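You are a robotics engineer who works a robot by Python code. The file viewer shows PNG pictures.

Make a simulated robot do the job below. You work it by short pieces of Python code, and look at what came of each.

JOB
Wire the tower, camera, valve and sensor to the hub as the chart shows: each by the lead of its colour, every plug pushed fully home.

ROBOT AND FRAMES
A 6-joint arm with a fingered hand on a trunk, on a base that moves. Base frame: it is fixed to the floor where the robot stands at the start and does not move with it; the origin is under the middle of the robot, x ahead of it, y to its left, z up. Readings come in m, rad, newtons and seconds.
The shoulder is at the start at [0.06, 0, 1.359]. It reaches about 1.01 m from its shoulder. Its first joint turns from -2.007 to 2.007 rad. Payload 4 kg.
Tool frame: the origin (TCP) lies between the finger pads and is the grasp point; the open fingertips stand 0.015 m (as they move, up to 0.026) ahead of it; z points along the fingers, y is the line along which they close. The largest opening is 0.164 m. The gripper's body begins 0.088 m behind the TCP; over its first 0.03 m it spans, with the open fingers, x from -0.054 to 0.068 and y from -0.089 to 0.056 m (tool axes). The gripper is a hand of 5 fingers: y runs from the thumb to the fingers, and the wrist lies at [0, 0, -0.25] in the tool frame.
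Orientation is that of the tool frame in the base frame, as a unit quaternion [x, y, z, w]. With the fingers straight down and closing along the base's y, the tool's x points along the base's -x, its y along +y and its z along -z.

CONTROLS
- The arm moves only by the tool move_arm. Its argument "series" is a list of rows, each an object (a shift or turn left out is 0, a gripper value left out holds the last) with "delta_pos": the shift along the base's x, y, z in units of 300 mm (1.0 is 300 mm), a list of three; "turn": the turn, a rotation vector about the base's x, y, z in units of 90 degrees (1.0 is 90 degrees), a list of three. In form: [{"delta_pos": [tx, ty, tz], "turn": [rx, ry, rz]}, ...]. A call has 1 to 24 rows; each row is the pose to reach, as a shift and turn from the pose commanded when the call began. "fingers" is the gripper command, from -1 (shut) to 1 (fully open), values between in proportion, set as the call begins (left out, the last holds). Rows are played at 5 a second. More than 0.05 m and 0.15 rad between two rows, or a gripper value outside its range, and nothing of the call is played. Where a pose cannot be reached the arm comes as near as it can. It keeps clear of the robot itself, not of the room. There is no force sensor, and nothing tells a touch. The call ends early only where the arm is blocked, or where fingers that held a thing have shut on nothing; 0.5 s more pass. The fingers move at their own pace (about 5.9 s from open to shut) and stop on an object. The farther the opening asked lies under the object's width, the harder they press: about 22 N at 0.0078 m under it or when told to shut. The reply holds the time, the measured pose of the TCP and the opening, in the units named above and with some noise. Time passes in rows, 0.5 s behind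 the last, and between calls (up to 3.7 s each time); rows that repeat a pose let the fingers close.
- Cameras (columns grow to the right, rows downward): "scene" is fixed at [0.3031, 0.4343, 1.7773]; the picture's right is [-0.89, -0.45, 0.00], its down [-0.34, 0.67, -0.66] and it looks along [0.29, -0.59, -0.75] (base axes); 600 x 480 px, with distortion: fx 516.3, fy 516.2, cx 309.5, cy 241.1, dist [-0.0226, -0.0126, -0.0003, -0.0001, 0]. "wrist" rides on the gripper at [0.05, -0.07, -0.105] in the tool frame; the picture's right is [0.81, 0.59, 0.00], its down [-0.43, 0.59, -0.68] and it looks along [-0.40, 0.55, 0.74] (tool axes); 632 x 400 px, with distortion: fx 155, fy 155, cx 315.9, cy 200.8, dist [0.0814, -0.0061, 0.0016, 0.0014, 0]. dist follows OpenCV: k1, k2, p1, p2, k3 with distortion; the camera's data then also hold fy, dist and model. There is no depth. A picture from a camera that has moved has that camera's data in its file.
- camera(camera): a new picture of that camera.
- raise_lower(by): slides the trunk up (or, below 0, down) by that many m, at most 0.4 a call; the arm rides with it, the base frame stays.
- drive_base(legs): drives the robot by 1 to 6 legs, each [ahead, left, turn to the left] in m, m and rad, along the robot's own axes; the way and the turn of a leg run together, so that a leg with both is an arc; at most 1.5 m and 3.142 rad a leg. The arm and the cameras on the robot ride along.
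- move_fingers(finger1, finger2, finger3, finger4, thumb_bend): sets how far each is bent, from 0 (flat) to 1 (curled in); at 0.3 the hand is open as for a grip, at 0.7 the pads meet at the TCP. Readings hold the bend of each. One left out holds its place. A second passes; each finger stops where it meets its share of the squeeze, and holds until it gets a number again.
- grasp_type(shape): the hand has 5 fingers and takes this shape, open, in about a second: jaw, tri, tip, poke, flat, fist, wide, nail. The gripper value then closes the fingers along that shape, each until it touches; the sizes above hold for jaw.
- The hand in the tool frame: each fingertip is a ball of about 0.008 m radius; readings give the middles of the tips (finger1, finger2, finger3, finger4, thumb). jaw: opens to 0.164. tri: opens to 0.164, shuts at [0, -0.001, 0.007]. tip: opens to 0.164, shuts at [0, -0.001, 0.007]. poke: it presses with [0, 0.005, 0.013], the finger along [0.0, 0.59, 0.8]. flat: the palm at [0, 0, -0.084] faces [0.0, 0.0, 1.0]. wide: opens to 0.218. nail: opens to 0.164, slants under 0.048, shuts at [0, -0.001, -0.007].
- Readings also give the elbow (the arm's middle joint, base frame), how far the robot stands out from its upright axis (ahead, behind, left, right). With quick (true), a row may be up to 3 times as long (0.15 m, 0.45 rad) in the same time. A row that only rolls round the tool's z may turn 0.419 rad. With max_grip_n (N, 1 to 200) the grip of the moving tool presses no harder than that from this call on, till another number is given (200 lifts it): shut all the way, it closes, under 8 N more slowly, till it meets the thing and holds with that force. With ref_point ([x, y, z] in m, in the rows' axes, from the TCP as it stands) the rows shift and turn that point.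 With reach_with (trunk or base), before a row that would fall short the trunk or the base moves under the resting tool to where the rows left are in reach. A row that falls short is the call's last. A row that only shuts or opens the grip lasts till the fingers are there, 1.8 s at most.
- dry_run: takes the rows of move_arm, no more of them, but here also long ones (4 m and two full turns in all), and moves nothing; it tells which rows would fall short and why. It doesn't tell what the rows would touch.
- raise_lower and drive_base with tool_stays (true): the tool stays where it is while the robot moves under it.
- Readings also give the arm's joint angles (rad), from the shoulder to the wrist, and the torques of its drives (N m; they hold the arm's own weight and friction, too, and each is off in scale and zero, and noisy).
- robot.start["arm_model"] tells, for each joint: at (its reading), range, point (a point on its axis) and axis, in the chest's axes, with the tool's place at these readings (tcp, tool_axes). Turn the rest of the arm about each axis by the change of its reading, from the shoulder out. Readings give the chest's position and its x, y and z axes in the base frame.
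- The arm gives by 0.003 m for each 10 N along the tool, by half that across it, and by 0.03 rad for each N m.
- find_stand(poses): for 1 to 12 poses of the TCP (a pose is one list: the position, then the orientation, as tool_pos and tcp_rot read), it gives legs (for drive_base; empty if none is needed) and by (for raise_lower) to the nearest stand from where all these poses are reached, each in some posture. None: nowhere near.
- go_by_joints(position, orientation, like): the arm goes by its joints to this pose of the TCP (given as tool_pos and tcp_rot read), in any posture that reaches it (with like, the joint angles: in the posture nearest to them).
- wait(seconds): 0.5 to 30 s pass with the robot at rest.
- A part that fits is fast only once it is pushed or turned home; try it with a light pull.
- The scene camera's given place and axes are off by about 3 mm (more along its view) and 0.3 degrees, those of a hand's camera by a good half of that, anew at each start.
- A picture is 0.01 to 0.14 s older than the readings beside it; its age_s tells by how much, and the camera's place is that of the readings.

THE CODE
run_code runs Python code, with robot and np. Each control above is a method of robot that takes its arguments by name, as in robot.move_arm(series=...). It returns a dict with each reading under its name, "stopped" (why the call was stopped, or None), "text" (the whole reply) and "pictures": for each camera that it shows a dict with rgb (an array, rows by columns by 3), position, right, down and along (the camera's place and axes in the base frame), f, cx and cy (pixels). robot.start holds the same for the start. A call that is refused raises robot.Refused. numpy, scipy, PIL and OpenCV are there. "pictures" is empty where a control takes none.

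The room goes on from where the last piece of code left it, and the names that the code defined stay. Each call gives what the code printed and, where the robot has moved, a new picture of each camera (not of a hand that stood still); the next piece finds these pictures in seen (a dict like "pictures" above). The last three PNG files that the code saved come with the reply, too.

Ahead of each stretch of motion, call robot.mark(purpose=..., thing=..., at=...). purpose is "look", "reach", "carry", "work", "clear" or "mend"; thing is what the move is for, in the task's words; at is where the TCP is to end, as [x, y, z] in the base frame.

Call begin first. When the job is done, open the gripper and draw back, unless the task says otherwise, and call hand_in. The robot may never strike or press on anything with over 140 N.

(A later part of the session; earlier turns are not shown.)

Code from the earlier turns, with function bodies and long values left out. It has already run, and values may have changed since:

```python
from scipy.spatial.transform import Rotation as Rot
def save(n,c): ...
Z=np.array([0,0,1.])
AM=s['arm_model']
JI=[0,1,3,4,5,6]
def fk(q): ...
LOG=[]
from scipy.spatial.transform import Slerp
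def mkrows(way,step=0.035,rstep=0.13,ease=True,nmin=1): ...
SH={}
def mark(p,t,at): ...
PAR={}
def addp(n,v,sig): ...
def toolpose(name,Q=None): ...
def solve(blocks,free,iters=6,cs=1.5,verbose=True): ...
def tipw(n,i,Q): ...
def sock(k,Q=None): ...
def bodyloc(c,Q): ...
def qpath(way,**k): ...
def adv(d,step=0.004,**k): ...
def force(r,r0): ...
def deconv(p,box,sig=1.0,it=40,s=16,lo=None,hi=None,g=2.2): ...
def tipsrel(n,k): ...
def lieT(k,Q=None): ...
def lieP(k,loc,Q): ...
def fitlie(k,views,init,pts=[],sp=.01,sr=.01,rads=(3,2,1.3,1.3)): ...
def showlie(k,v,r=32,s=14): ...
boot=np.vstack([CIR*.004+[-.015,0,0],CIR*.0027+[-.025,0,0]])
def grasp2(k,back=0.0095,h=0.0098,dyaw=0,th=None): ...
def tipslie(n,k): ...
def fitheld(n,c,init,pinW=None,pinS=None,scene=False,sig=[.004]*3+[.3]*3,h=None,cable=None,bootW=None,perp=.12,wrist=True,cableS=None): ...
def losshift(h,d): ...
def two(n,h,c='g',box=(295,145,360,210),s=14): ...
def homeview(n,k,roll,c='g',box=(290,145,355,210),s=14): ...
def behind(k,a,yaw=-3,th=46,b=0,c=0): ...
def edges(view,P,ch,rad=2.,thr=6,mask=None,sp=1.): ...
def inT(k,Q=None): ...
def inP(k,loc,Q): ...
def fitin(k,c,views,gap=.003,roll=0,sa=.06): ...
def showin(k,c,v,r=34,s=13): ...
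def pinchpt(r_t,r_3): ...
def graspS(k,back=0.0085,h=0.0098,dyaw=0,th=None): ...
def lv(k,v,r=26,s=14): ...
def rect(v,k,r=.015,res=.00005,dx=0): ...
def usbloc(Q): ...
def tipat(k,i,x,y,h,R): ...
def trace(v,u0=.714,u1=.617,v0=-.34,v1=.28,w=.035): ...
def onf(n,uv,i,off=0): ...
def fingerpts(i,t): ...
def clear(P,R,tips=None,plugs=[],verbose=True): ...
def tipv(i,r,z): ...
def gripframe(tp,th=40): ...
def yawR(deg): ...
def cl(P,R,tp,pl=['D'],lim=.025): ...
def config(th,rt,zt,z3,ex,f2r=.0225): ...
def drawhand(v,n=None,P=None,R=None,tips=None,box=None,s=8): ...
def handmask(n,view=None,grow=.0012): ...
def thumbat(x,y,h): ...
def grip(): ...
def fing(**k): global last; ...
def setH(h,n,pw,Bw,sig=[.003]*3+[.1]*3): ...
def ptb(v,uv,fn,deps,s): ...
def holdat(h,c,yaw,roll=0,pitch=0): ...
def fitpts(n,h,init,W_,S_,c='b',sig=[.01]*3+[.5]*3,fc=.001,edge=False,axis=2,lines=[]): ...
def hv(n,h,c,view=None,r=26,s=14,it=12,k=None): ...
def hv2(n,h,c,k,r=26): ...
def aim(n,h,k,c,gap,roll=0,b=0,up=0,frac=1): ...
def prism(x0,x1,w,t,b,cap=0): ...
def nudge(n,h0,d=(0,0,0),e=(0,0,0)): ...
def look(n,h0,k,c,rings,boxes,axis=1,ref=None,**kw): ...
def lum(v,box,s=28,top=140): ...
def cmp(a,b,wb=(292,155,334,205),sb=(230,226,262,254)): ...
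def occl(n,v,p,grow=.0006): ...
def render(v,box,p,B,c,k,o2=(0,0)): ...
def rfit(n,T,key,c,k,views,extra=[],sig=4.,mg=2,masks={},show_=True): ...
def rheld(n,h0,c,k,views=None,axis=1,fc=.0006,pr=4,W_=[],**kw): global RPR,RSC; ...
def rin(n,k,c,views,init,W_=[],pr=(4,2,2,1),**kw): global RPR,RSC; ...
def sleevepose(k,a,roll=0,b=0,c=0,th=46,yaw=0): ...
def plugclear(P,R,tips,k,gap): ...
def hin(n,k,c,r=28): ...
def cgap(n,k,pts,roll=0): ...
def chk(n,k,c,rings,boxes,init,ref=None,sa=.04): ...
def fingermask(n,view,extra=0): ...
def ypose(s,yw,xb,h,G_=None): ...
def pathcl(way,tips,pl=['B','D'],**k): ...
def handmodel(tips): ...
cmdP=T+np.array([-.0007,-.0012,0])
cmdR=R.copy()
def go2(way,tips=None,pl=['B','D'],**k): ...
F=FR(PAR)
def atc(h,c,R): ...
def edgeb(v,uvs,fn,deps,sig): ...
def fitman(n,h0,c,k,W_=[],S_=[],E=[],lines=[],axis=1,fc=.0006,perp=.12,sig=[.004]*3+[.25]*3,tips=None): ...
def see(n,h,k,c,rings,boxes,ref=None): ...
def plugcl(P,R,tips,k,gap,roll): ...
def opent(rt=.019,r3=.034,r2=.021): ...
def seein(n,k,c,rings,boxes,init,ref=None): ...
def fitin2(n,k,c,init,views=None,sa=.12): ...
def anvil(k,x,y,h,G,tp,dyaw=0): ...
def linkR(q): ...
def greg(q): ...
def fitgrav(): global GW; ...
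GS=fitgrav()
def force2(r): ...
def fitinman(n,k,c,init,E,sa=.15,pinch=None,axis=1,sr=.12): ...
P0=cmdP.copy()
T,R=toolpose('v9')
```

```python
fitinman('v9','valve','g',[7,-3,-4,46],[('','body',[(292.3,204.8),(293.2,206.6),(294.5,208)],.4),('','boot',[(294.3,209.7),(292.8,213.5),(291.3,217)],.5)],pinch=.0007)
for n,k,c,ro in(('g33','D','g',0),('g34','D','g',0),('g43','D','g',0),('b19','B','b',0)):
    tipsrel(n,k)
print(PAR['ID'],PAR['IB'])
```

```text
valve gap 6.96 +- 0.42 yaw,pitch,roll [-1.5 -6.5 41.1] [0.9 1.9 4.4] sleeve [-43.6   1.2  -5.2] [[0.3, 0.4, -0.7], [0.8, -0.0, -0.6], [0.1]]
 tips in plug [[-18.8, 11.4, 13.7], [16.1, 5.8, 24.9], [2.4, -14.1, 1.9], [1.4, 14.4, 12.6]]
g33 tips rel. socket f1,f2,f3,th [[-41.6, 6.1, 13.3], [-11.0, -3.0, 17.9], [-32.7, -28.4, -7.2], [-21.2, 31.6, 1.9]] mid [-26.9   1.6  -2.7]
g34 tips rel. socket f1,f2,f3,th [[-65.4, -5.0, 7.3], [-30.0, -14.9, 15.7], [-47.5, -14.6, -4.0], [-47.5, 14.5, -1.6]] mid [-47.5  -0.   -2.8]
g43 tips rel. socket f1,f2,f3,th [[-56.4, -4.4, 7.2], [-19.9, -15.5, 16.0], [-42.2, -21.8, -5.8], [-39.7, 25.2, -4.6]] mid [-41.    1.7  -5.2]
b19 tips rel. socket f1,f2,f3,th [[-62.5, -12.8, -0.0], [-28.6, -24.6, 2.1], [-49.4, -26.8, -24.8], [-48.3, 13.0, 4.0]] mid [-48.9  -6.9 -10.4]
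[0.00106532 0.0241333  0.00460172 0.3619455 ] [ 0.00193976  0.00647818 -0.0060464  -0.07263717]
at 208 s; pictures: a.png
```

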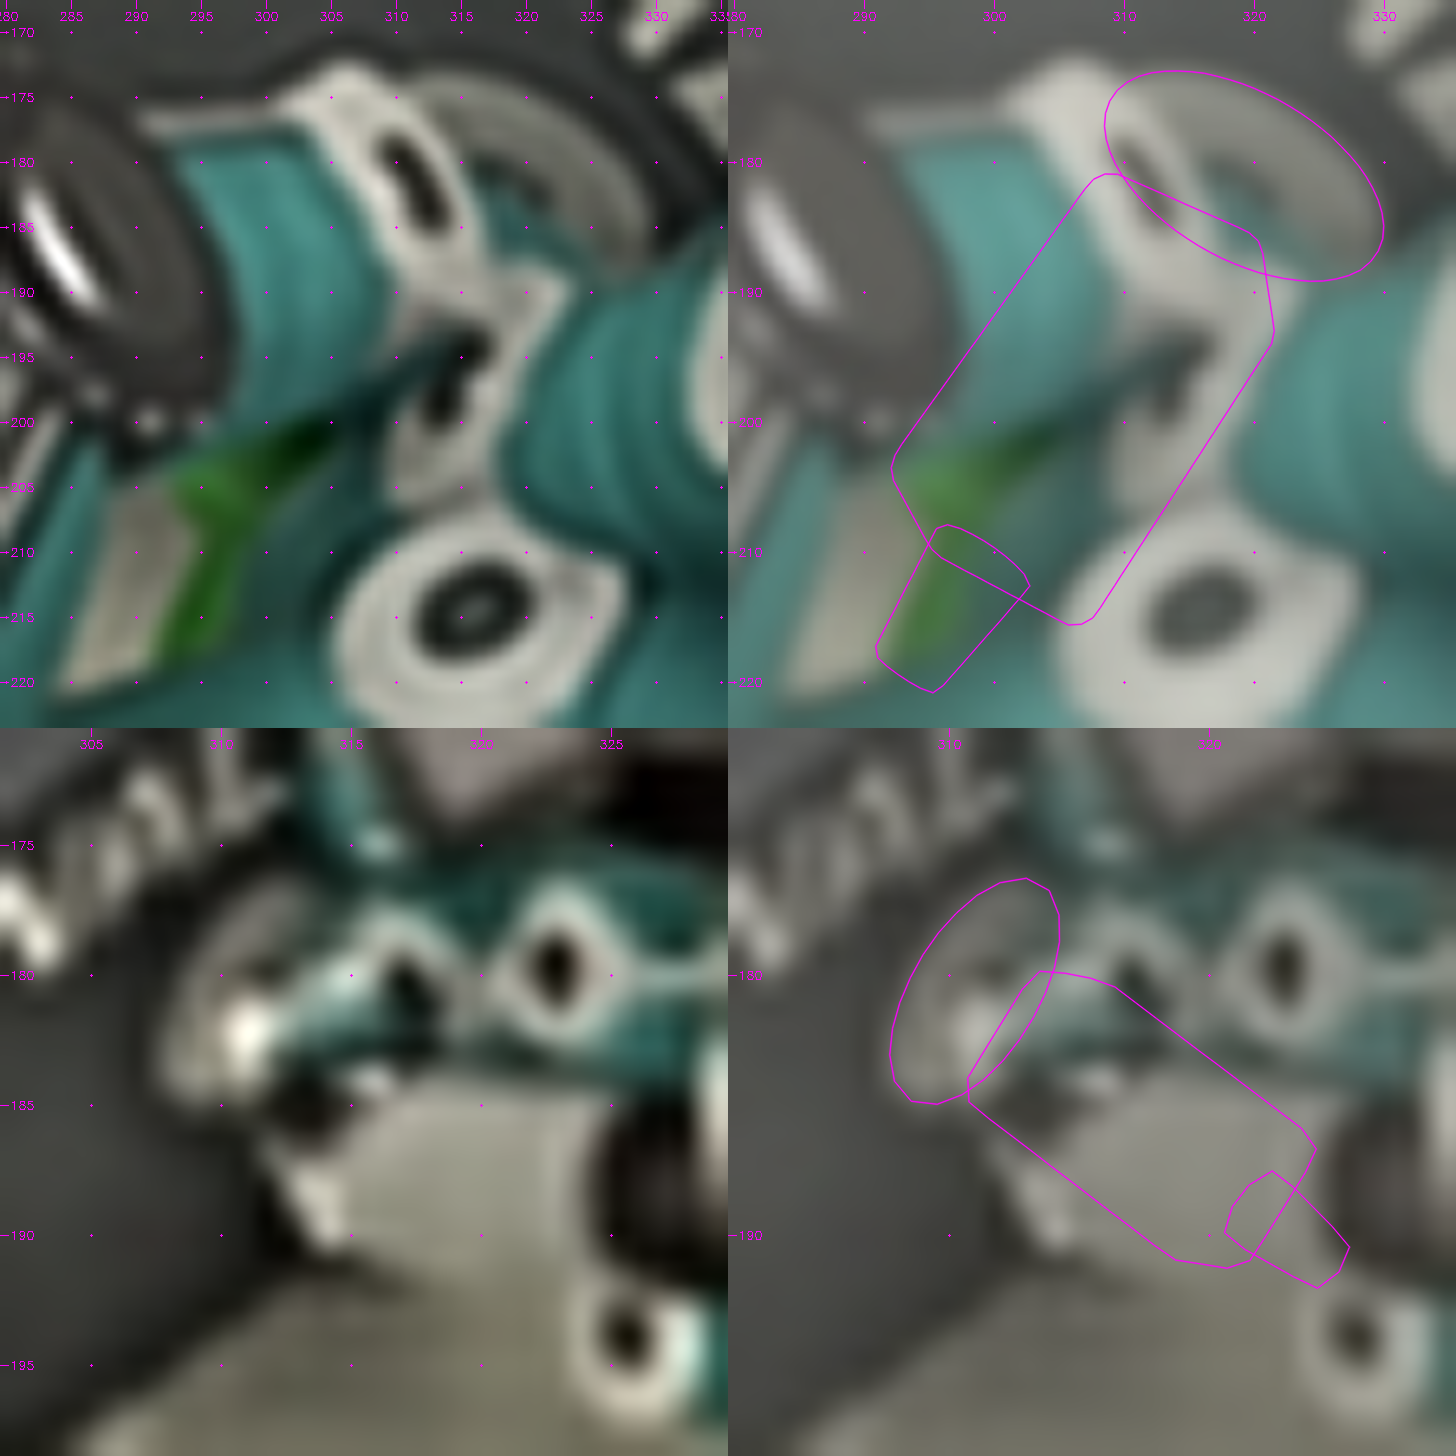

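```python
adv([-.0048,.0003,0],quiet=True,step=.003);print(force2(last))
fing(thumb_bend=.645,finger3=.58)
seein('v10','valve','g',['valve','sensor'],['valve','hub'],[6.5,0,-5,42]);print(force2(last))
```

```text
rows 2 err mm uvz [-1.  -1.   0.4] mrad [  1.8   5.8 -10.7]
[3.2 0.8 1.9]
t 209.9 None bend [0.82, 0.65, 0.53, 1.0, 0.64] f3 [-24.4  33.4   9.6] r41.4 th [  0.3 -19.4   6.7] d58.4
bend [0.82, 0.65, 0.53, 1.0, 0.64] f3 [-24.4  33.4   9.6] r41.4 th [  0.3 -19.4   6.7] d58.4
v10 tips rel. socket f1,f2,f3,th [[-37.0, 3.8, 14.8], [-9.7, -7.6, 21.7], [-25.1, -23.6, -12.9], [-15.9, 26.7, 15.2]] mid [-20.5   1.6   1.1]
pinch pt [-17.1   8.3  10. ]
[ 0.   0.8 -0.4]
at 210 s; pictures: scene, wrist, a.png
```

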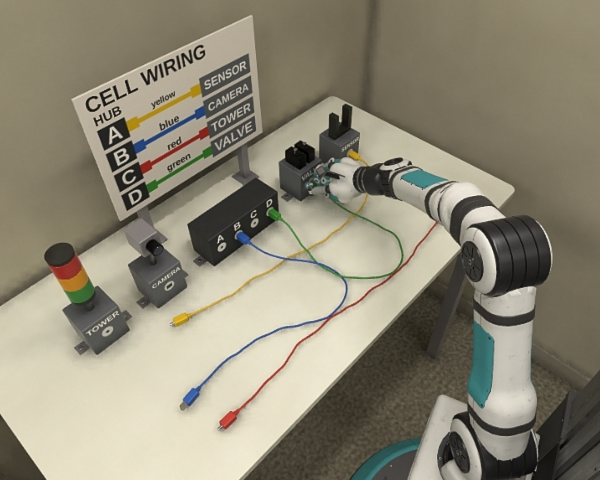

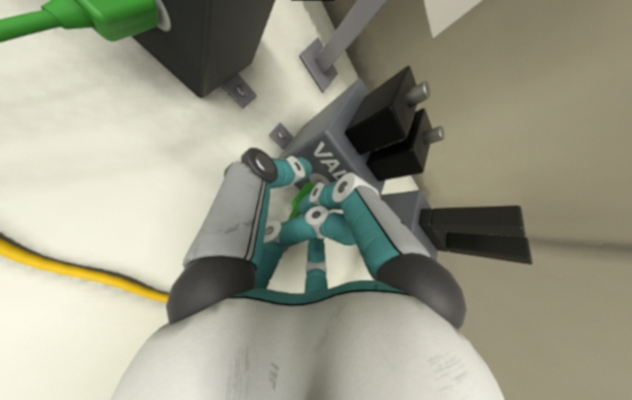

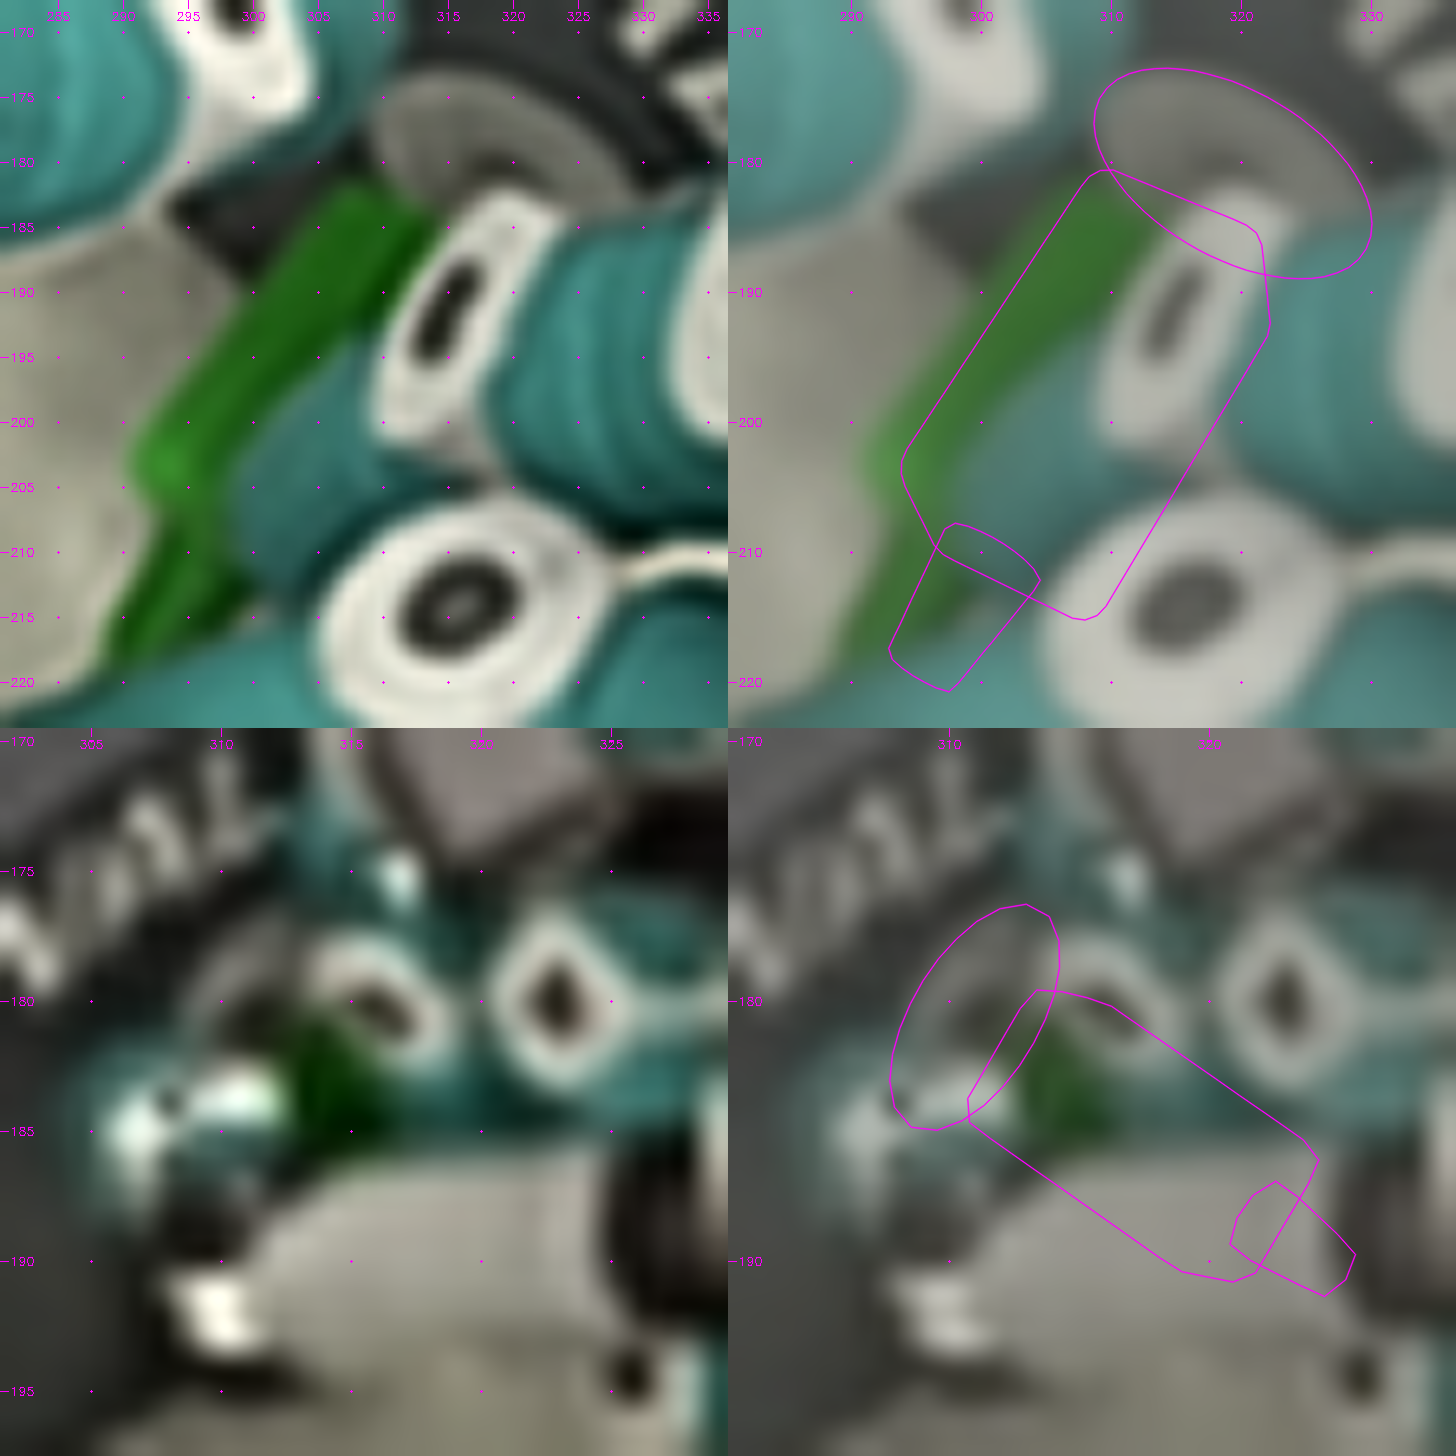

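```python
fitinman('v10','valve','g',[7,-3,-5,42],[('','body',[(306.5,182),(310,182.7),(312.5,184),(302,187.3),(296,195.5),(290.8,202.8),(292,206.5)],.4),('','boot',[(292,209.5),(290.3,213.5),(288.5,217)],.5)],sa=.04)
def plugcl2(P,R,tips,k):
    M=handmodel(tips);o={};p,B=inT(k)
    for n in('f1','f2','f3','f4','th'):
        X=(P+M[n][:,:3]@R.T-p)@B;d=np.abs(X)-[.014,.0066,.0066];db=np.linalg.norm(np.maximum(d,0),axis=1)-.001
        dc=np.sqrt(X[:,1]**2+X[:,2]**2+np.maximum(np.abs(X[:,0]+.03)-.015,0)**2)-.0025;o[n]=round(float((np.minimum(db,dc)-M[n][:,3]).min())*1e3,1)
    return o
def pathpl(way,tips,k,pl,**kw):
    P_,R_=mkrows(way,**kw)
    for i in range(len(P_)): print(i,plugcl2(P_[i],R_[i].as_matrix(),tips,k),cl(P_[i],R_[i].as_matrix(),tips,pl,.015))
    qpath(way,**kw)
tpo=opent(.0194,.034,.019)
Ps,Rs=sleevepose('valve',-47,-3,2,-3.5)
w1=(cmdP+F@[-.014,-.002,-.002],Slerp([0,1],Rot.from_matrix([cmdR,Rs]))(.4).as_matrix())
pathpl([w1,(Ps,Rs)],tpo,'valve',['D','sensor'],step=.007,rstep=.08)
```

```text
valve gap 9.1 +- 0.49 yaw,pitch,roll [-3.7 -6.4 42.4] [0.9 2.1 4.3] sleeve [-45.7   3.1  -5.4] [[0.2, -0.7, -0.9, 0.7, -0.1, -0.9, -1.7], [1.3, 0.4, 0.0]]
 tips in plug [[-11.2, 13.8, 13.2], [17.4, 9.2, 22.5], [-0.7, -25.4, 9.7], [8.3, 30.5, -4.5]]
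0 {'f1': -0.4, 'f2': 5.5, 'f3': 3.5, 'f4': 9.8, 'th': 13.4} {'valve': (4.5, 'f2')}
1 {'f1': 2.0, 'f2': 6.0, 'f3': 5.6, 'f4': 11.7, 'th': 11.4} {'valve': (9.8, 'f2')}
2 {'f1': 5.6, 'f2': 6.1, 'f3': 7.8, 'f4': 14.4, 'th': 9.0} {'valve': (14.3, 'f2')}
3 {'f1': 8.3, 'f2': 5.7, 'f3': 10.5, 'f4': 17.2, 'th': 6.3} {}
4 {'f1': 7.6, 'f2': 4.6, 'f3': 13.6, 'f4': 18.7, 'th': 4.4} {}
5 {'f1': 6.4, 'f2': 2.9, 'f3': 16.7, 'f4': 19.6, 'th': 5.0} {}
6 {'f1': 5.7, 'f2': 1.9, 'f3': 18.2, 'f4': 19.5, 'th': 6.1} {}
7 rows min [ 0.83  0.27  0.    1.77  0.8   0.49 -0.06] max [0.87 0.32 0.   1.79 1.35 0.57 0.09] maxstep 0.1 err 0.0
at 210 s; pictures: a.png
```

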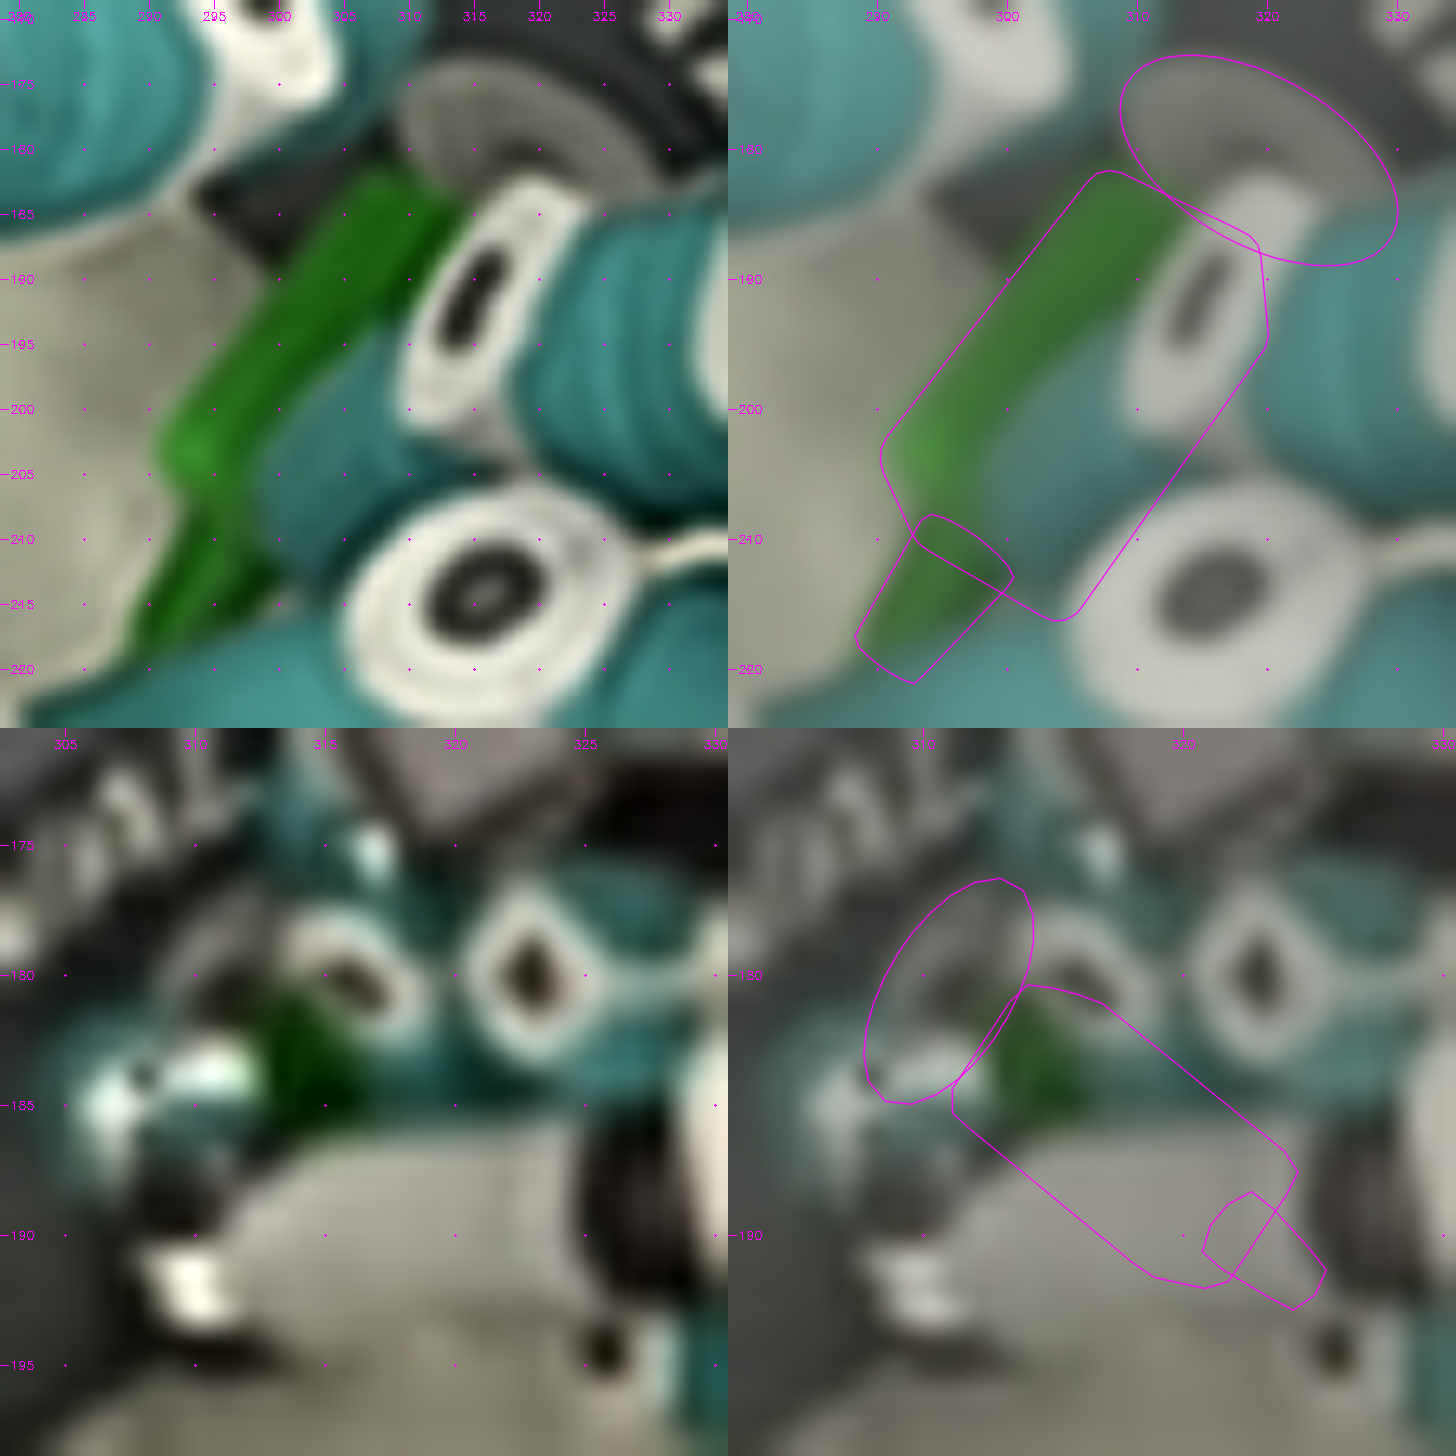

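```python
w0=(cmdP+F@[-.0005,-.001,.0024],cmdR,.002)
w1=(cmdP+F@[-.014,-.0025,-.0005],Slerp([0,1],Rot.from_matrix([cmdR,Rs]))(.35).as_matrix())
Ps,Rs=sleevepose('valve',-48,-3,1.5,-3)
go2([w0,w1,(Ps,Rs)],step=.007,rstep=.08)
seein('v11','valve','g',['valve','sensor'],['valve','hub'],[8,-2,-6,42]);print(force2(last))
save('/tmp/b.png',np.hstack([lum('v11_s',(303,172,335,197),28),deconv(SH['v11'],(305,150,361,200),s=14,it=25,hi=200)]))
```

```text
8 rows min [ 0.83  0.27  0.    1.78  0.8   0.5  -0.07] max [0.88 0.33 0.   1.78 1.41 0.58 0.09] maxstep 0.11 err 0.0
 rows 8 err mm uvz [ 0.3 -2.   1. ] mrad [ 1.9  4.2 -0.8]
bend [0.82, 0.63, 0.57, 1.0, 0.64] f3 [-20.5  28.2   7.3] r34.9 th [  0.3 -19.4   6.7] d51.9
v11 tips rel. socket f1,f2,f3,th [[-64.8, -4.7, 9.1], [-32.5, -12.3, 14.0], [-52.6, -33.0, -5.7], [-49.4, 18.8, -4.3]] mid [-51.   -7.1  -5. ]
pinch pt [-47.5  -0.1  -1.8]
[-0.6  0.3 -0.2]
at 212 s; pictures: scene, wrist, a.png, b.png
```

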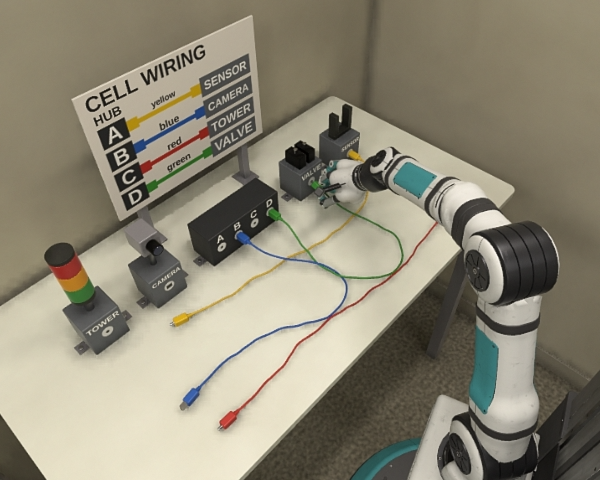

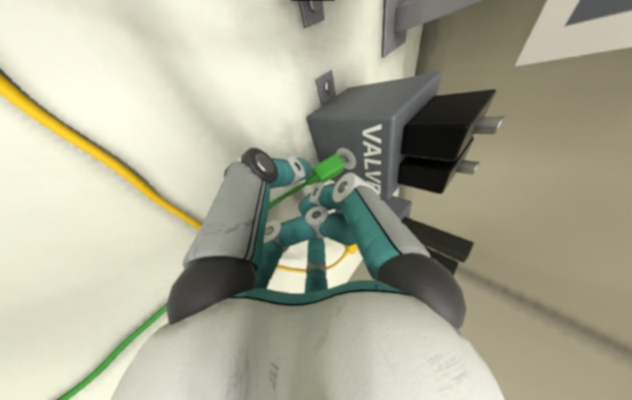

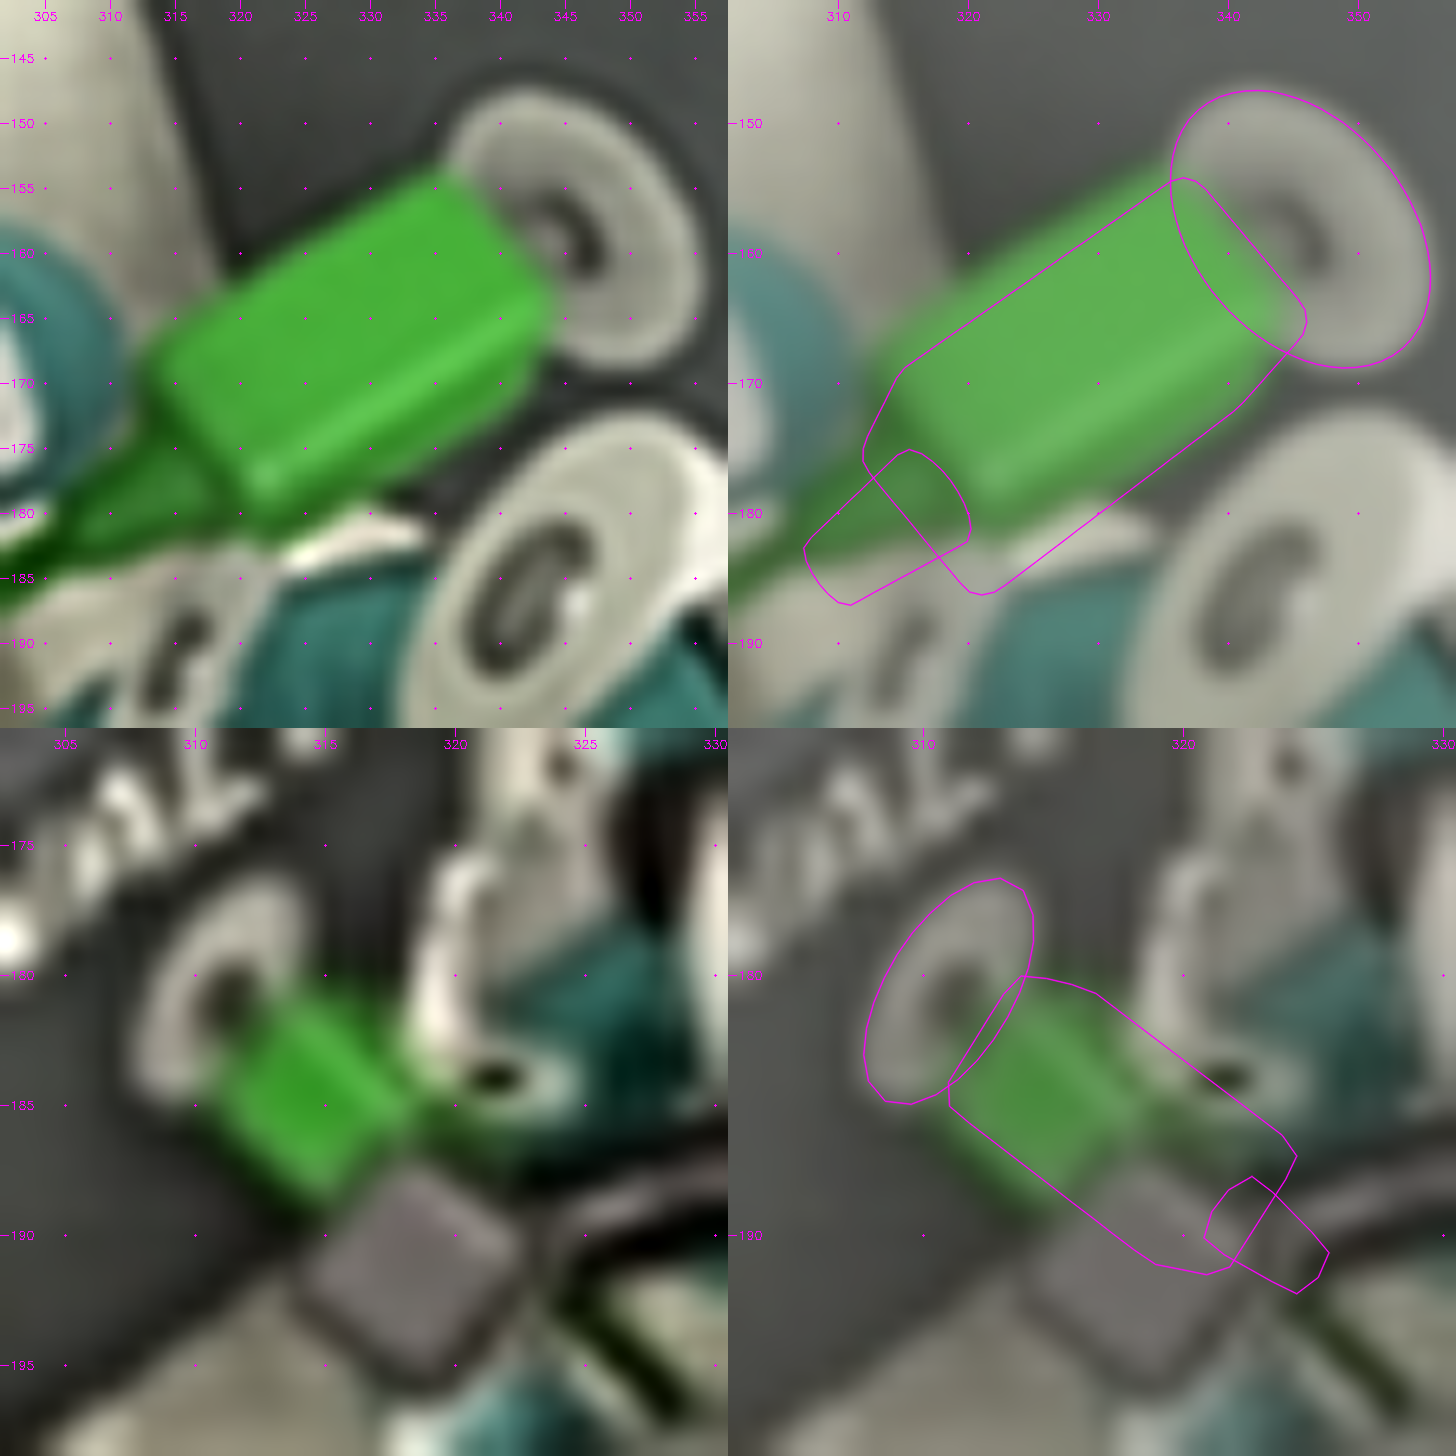

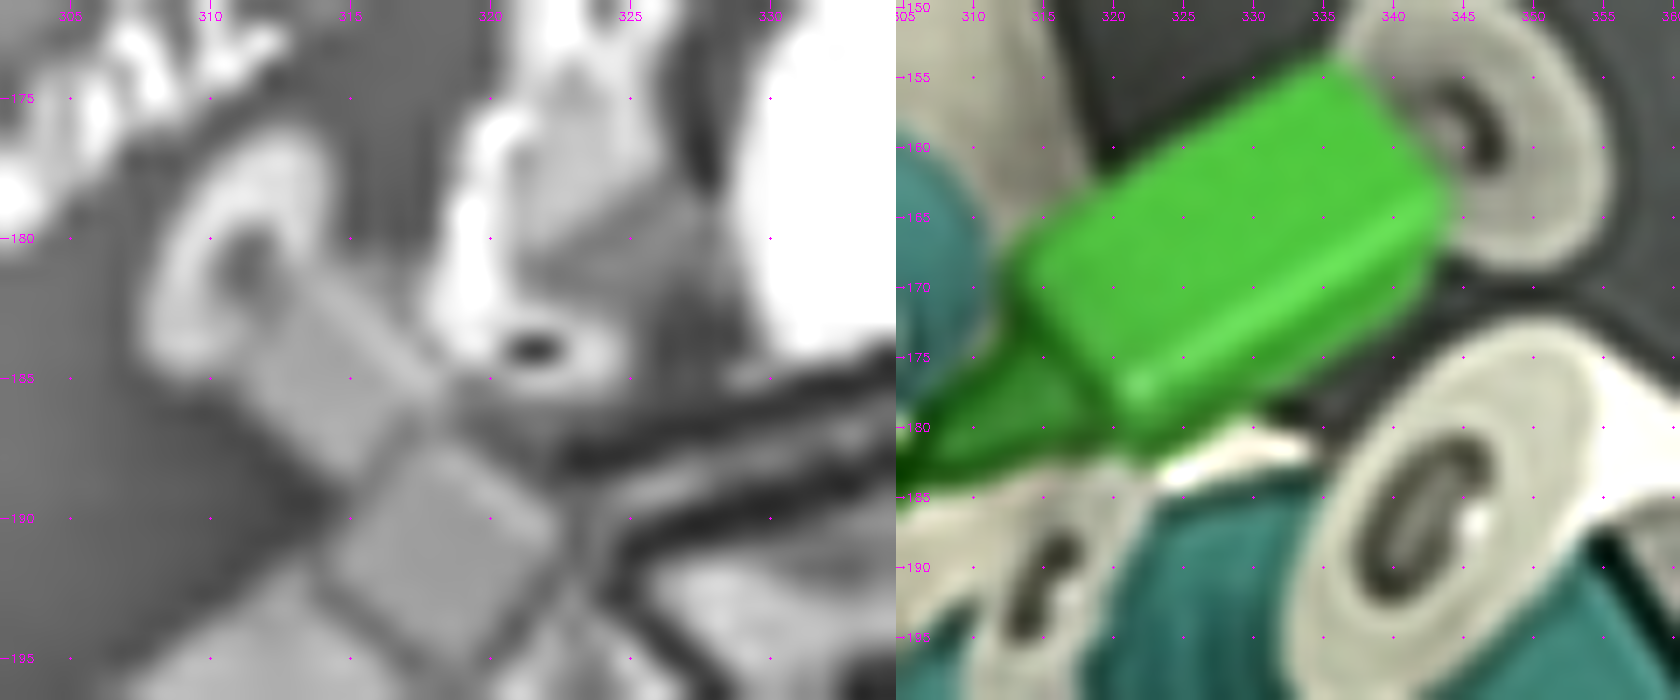

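```python
E11=[('','body',[(333,154.3),(325,159),(316,164.8),(337.5,155.2),(340.5,159),(343.5,163),(343,168),(338,174),(330,178.5),(324,182),(312,170)],.4),('','boot',[(310,176),(307,178.8),(311,183.3),(315,182)],.5),('_s','body',[(311.7,186.3),(314.3,188.6),(311.2,184),(313,181.3),(316,180.8)],.3)]
fitinman('v11','valve','g',[8,-3,-7,42],E11,sa=.1)
```

```text
valve gap 8.82 +- 0.91 yaw,pitch,roll [-4.6 -8.2 37.7] [2.1 2.9 2.4] sleeve [-45.2   3.8  -6.9] [[0.8, 1.0, 0.2, -0.1, -0.4, -1.1, 0.5, 1.4, -0.1, -1.0, -1.1], [-0.3, -0.8, -0.7, 0.2], [0.1, 0.2, 0.4, 0.2, 0.0]]
 tips in plug [[-38.4, 3.3, 20.8], [-5.3, -0.5, 23.9], [-26.2, -28.4, 24.2], [-26.9, 13.6, -6.3]]
at 212 s; pictures: a.png
```

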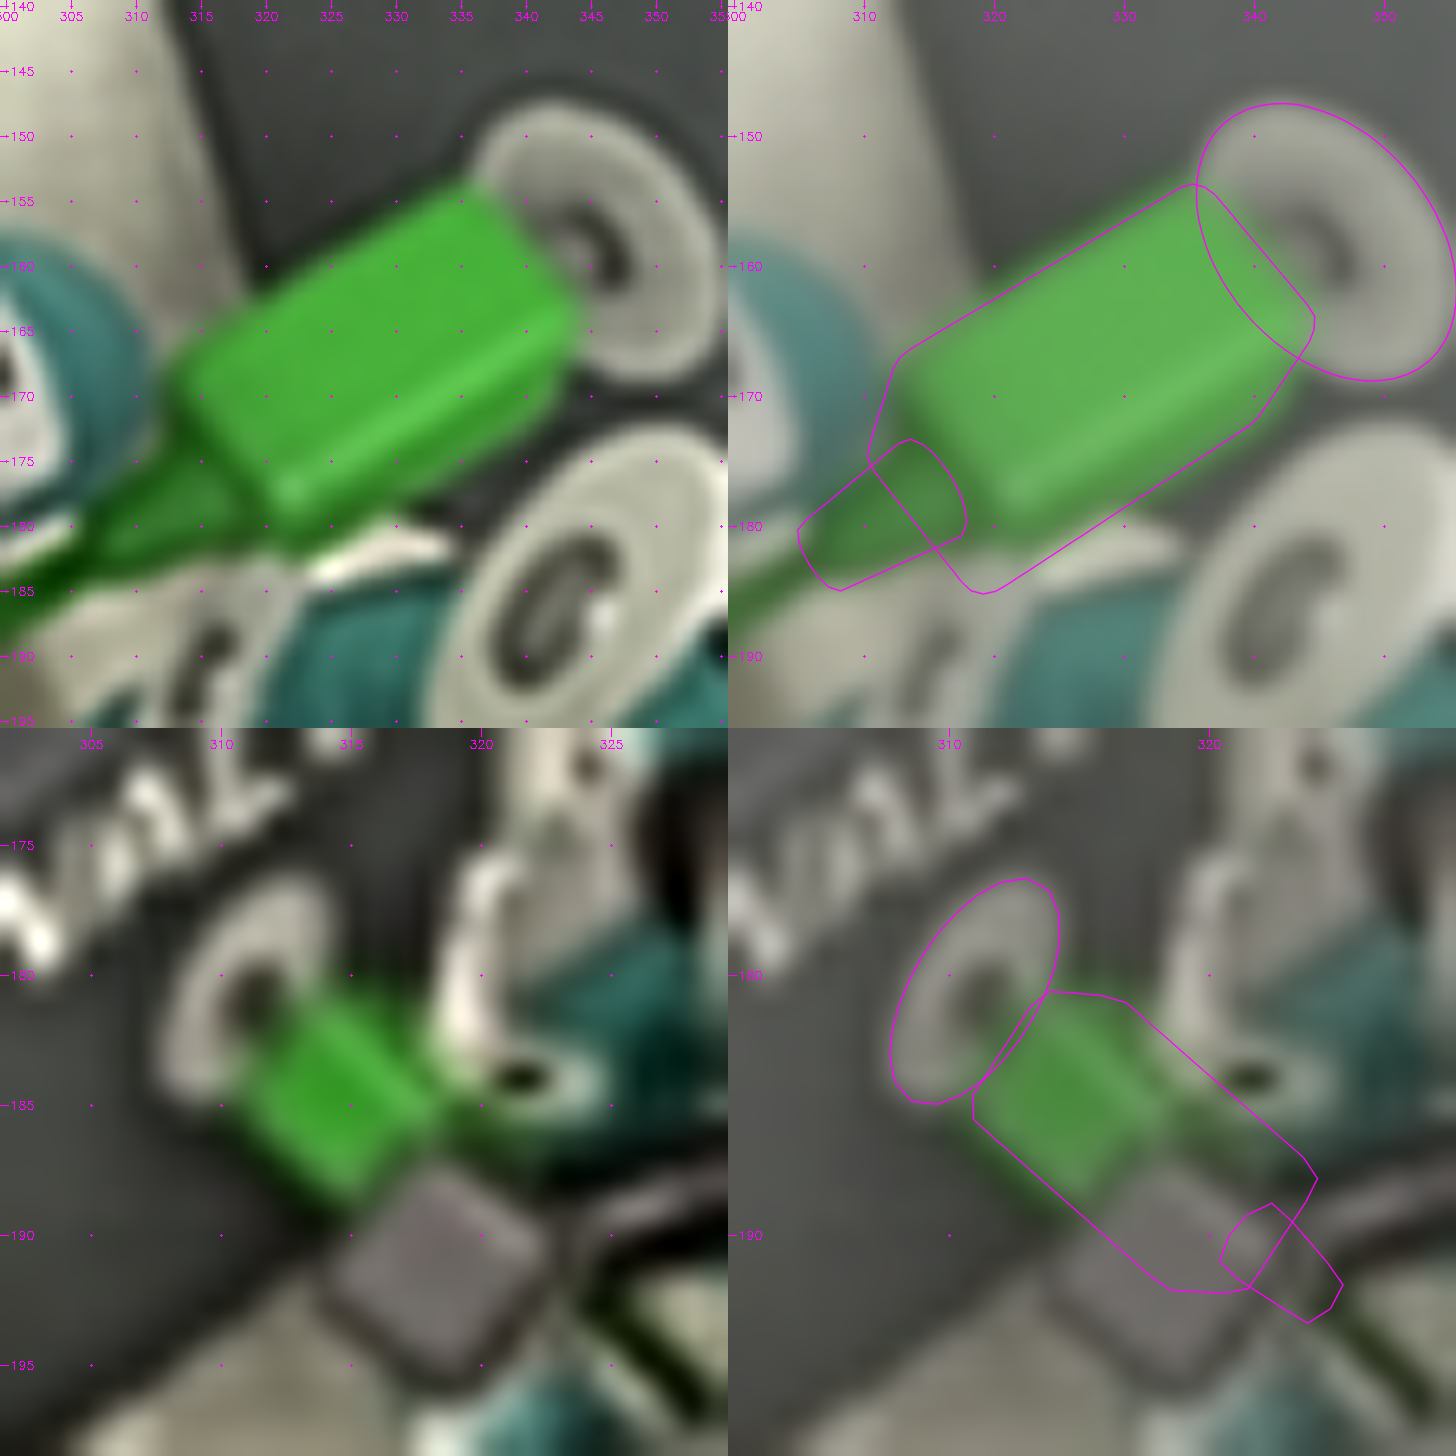

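```python
adv([-.0005,.0034,-.0055],quiet=True,step=.003)
fing(thumb_bend=.675,finger3=.70);fing(thumb_bend=.70,finger3=.712)
seein('v12','valve','g',['valve','sensor'],['valve','hub'],[8.8,-4.6,-8.2,38]);print(force2(last))
```

```text
rows 3 err mm uvz [ 0.  -1.3  1.3] mrad [ 2.4  1.3 -2.3]
t 214.1 None bend [0.82, 0.63, 0.64, 1.0, 0.67] f3 [-10.7  13.6   9.1] r17.3 th [  0.  -14.8   7.1] d30.4
t 215.1 None bend [0.82, 0.63, 0.7, 1.0, 0.72] f3 [-4.2  7.3  5.8] r8.4 th [ 0.6 -5.6  4.7] d13.8
bend [0.82, 0.63, 0.7, 1.0, 0.72] f3 [-4.2  7.3  5.8] r8.4 th [ 0.6 -5.6  4.7] d13.8
v12 tips rel. socket f1,f2,f3,th [[-66.3, -1.7, 1.7], [-33.9, -8.6, 8.5], [-48.6, -4.0, -4.9], [-49.0, 9.7, -4.4]] mid [-48.8   2.8  -4.7]
pinch pt [-48.8   3.6  -7.3]
[-0.3  0.  -0.3]
at 215 s; pictures: scene, wrist, a.png
```

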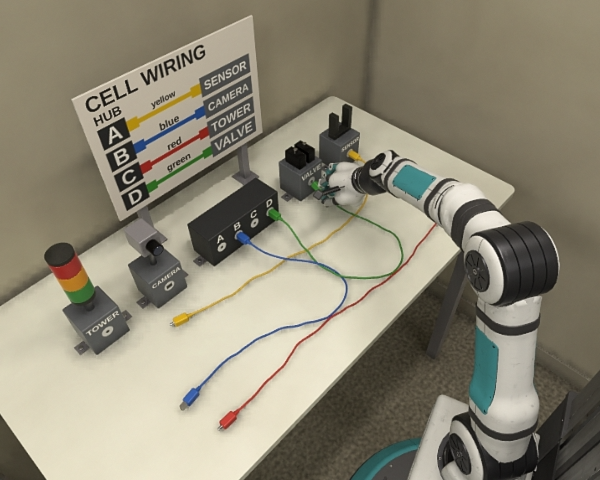

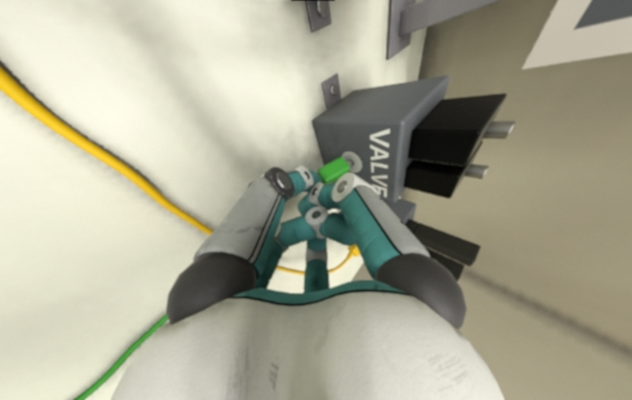

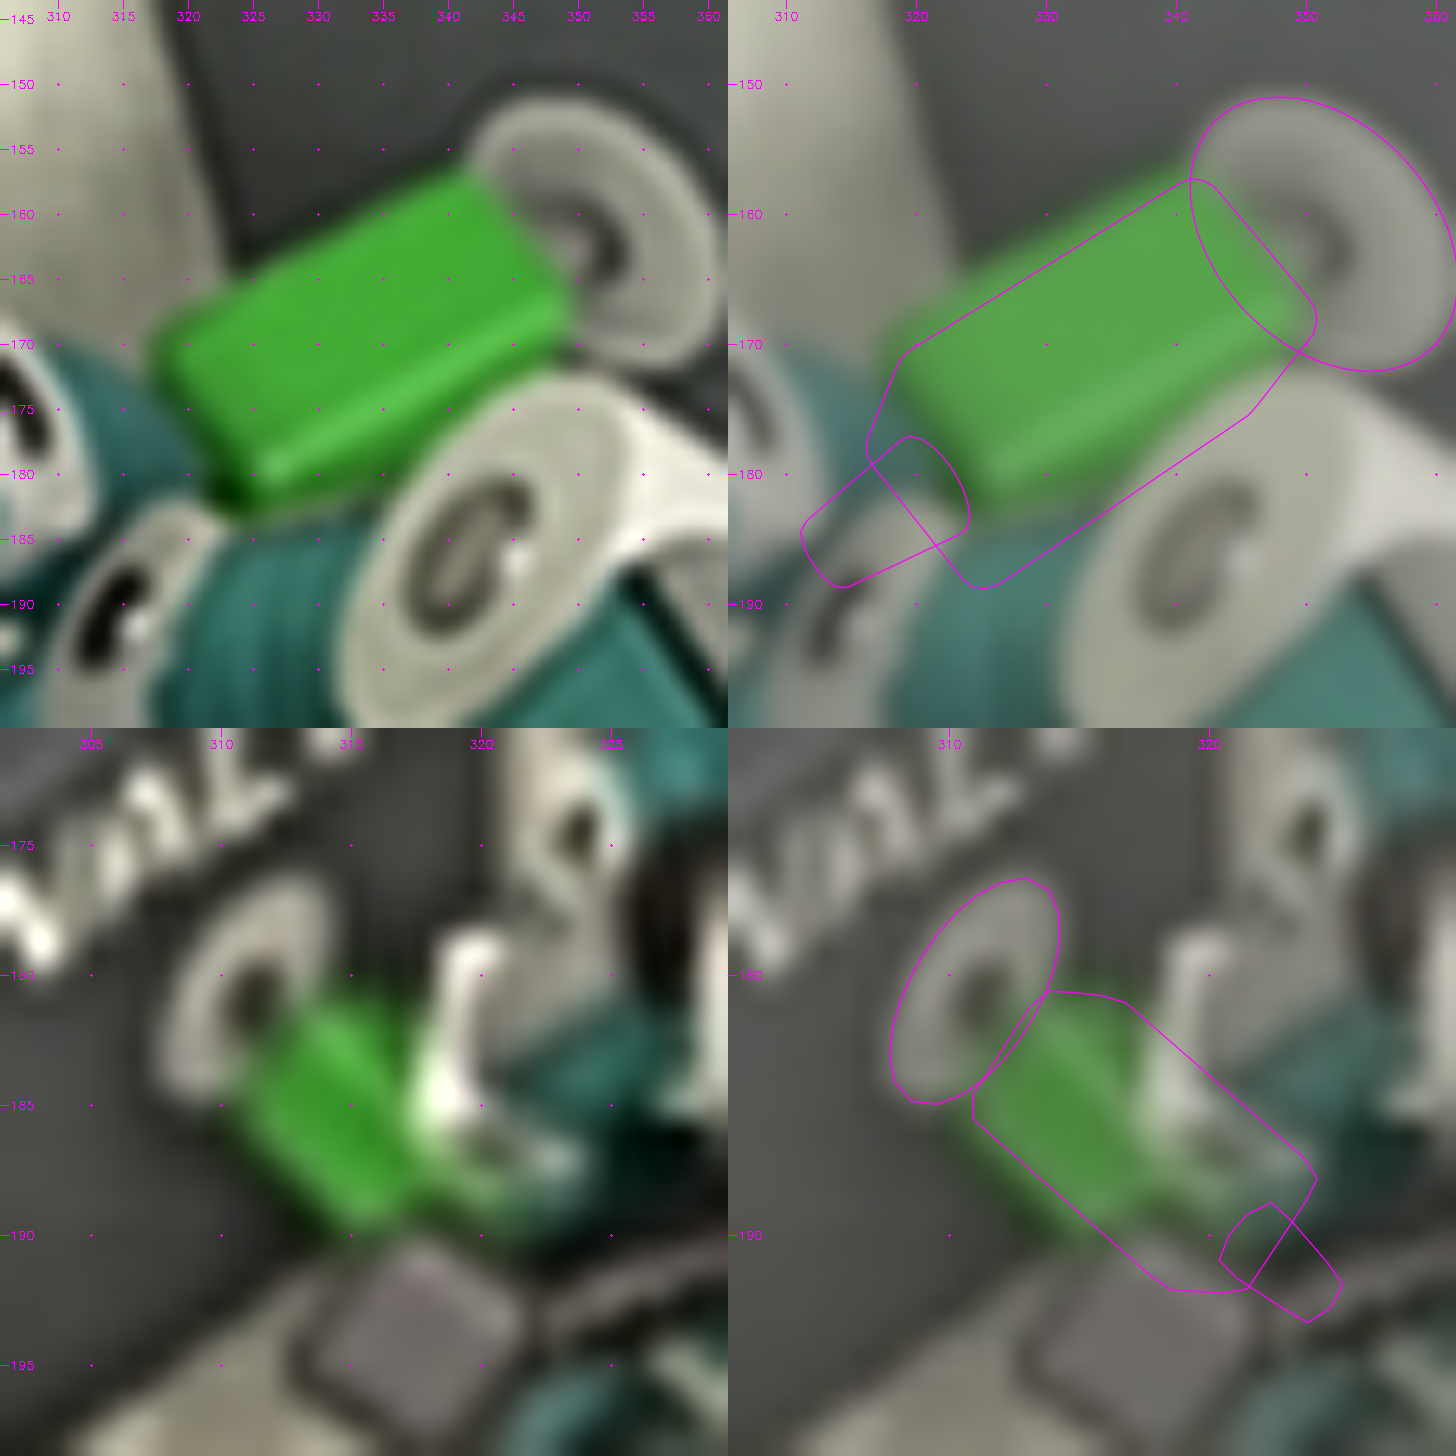

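```python
mark('mend','regrip the green plug at its sleeve',cmdP+[0,0,-.007])
fing(thumb_bend=.665,finger3=.655,finger2=.612)
adv([.0005,0,-.007],quiet=True,step=.003)
seein('v13','valve','g',['valve','sensor'],['valve','hub'],[8.8,-3.3,-13,38]);print(force2(last))
save('/tmp/b.png',np.hstack([lum('v13_s',(303,172,335,197),28),deconv(SH['v13'],(305,150,361,200),s=14,it=25,hi=200)]))
```

```text
t 216.4 None bend [0.82, 0.61, 0.65, 1.0, 0.66] f3 [-10.   13.5   6.8] r16.8 th [ -0.5 -15.    5. ] d30.1
 rows 3 err mm uvz [-0.2  0.4  0.4] mrad [ 4.3 -0.5 -1.3]
bend [0.82, 0.61, 0.65, 1.0, 0.66] f3 [-10.   13.5   6.8] r16.8 th [  0.2 -16.    6.4] d31.2
v13 tips rel. socket f1,f2,f3,th [[-65.0, 0.1, -5.5], [-30.8, -9.3, 3.0], [-49.2, -11.0, -15.6], [-49.0, 20.3, -16.5]] mid [-49.1   4.7 -16.1]
pinch pt [-47.6   4.5 -15.1]
[ 0.4  0.1 -0.4]
at 217 s; pictures: scene, wrist, a.png, b.png
```

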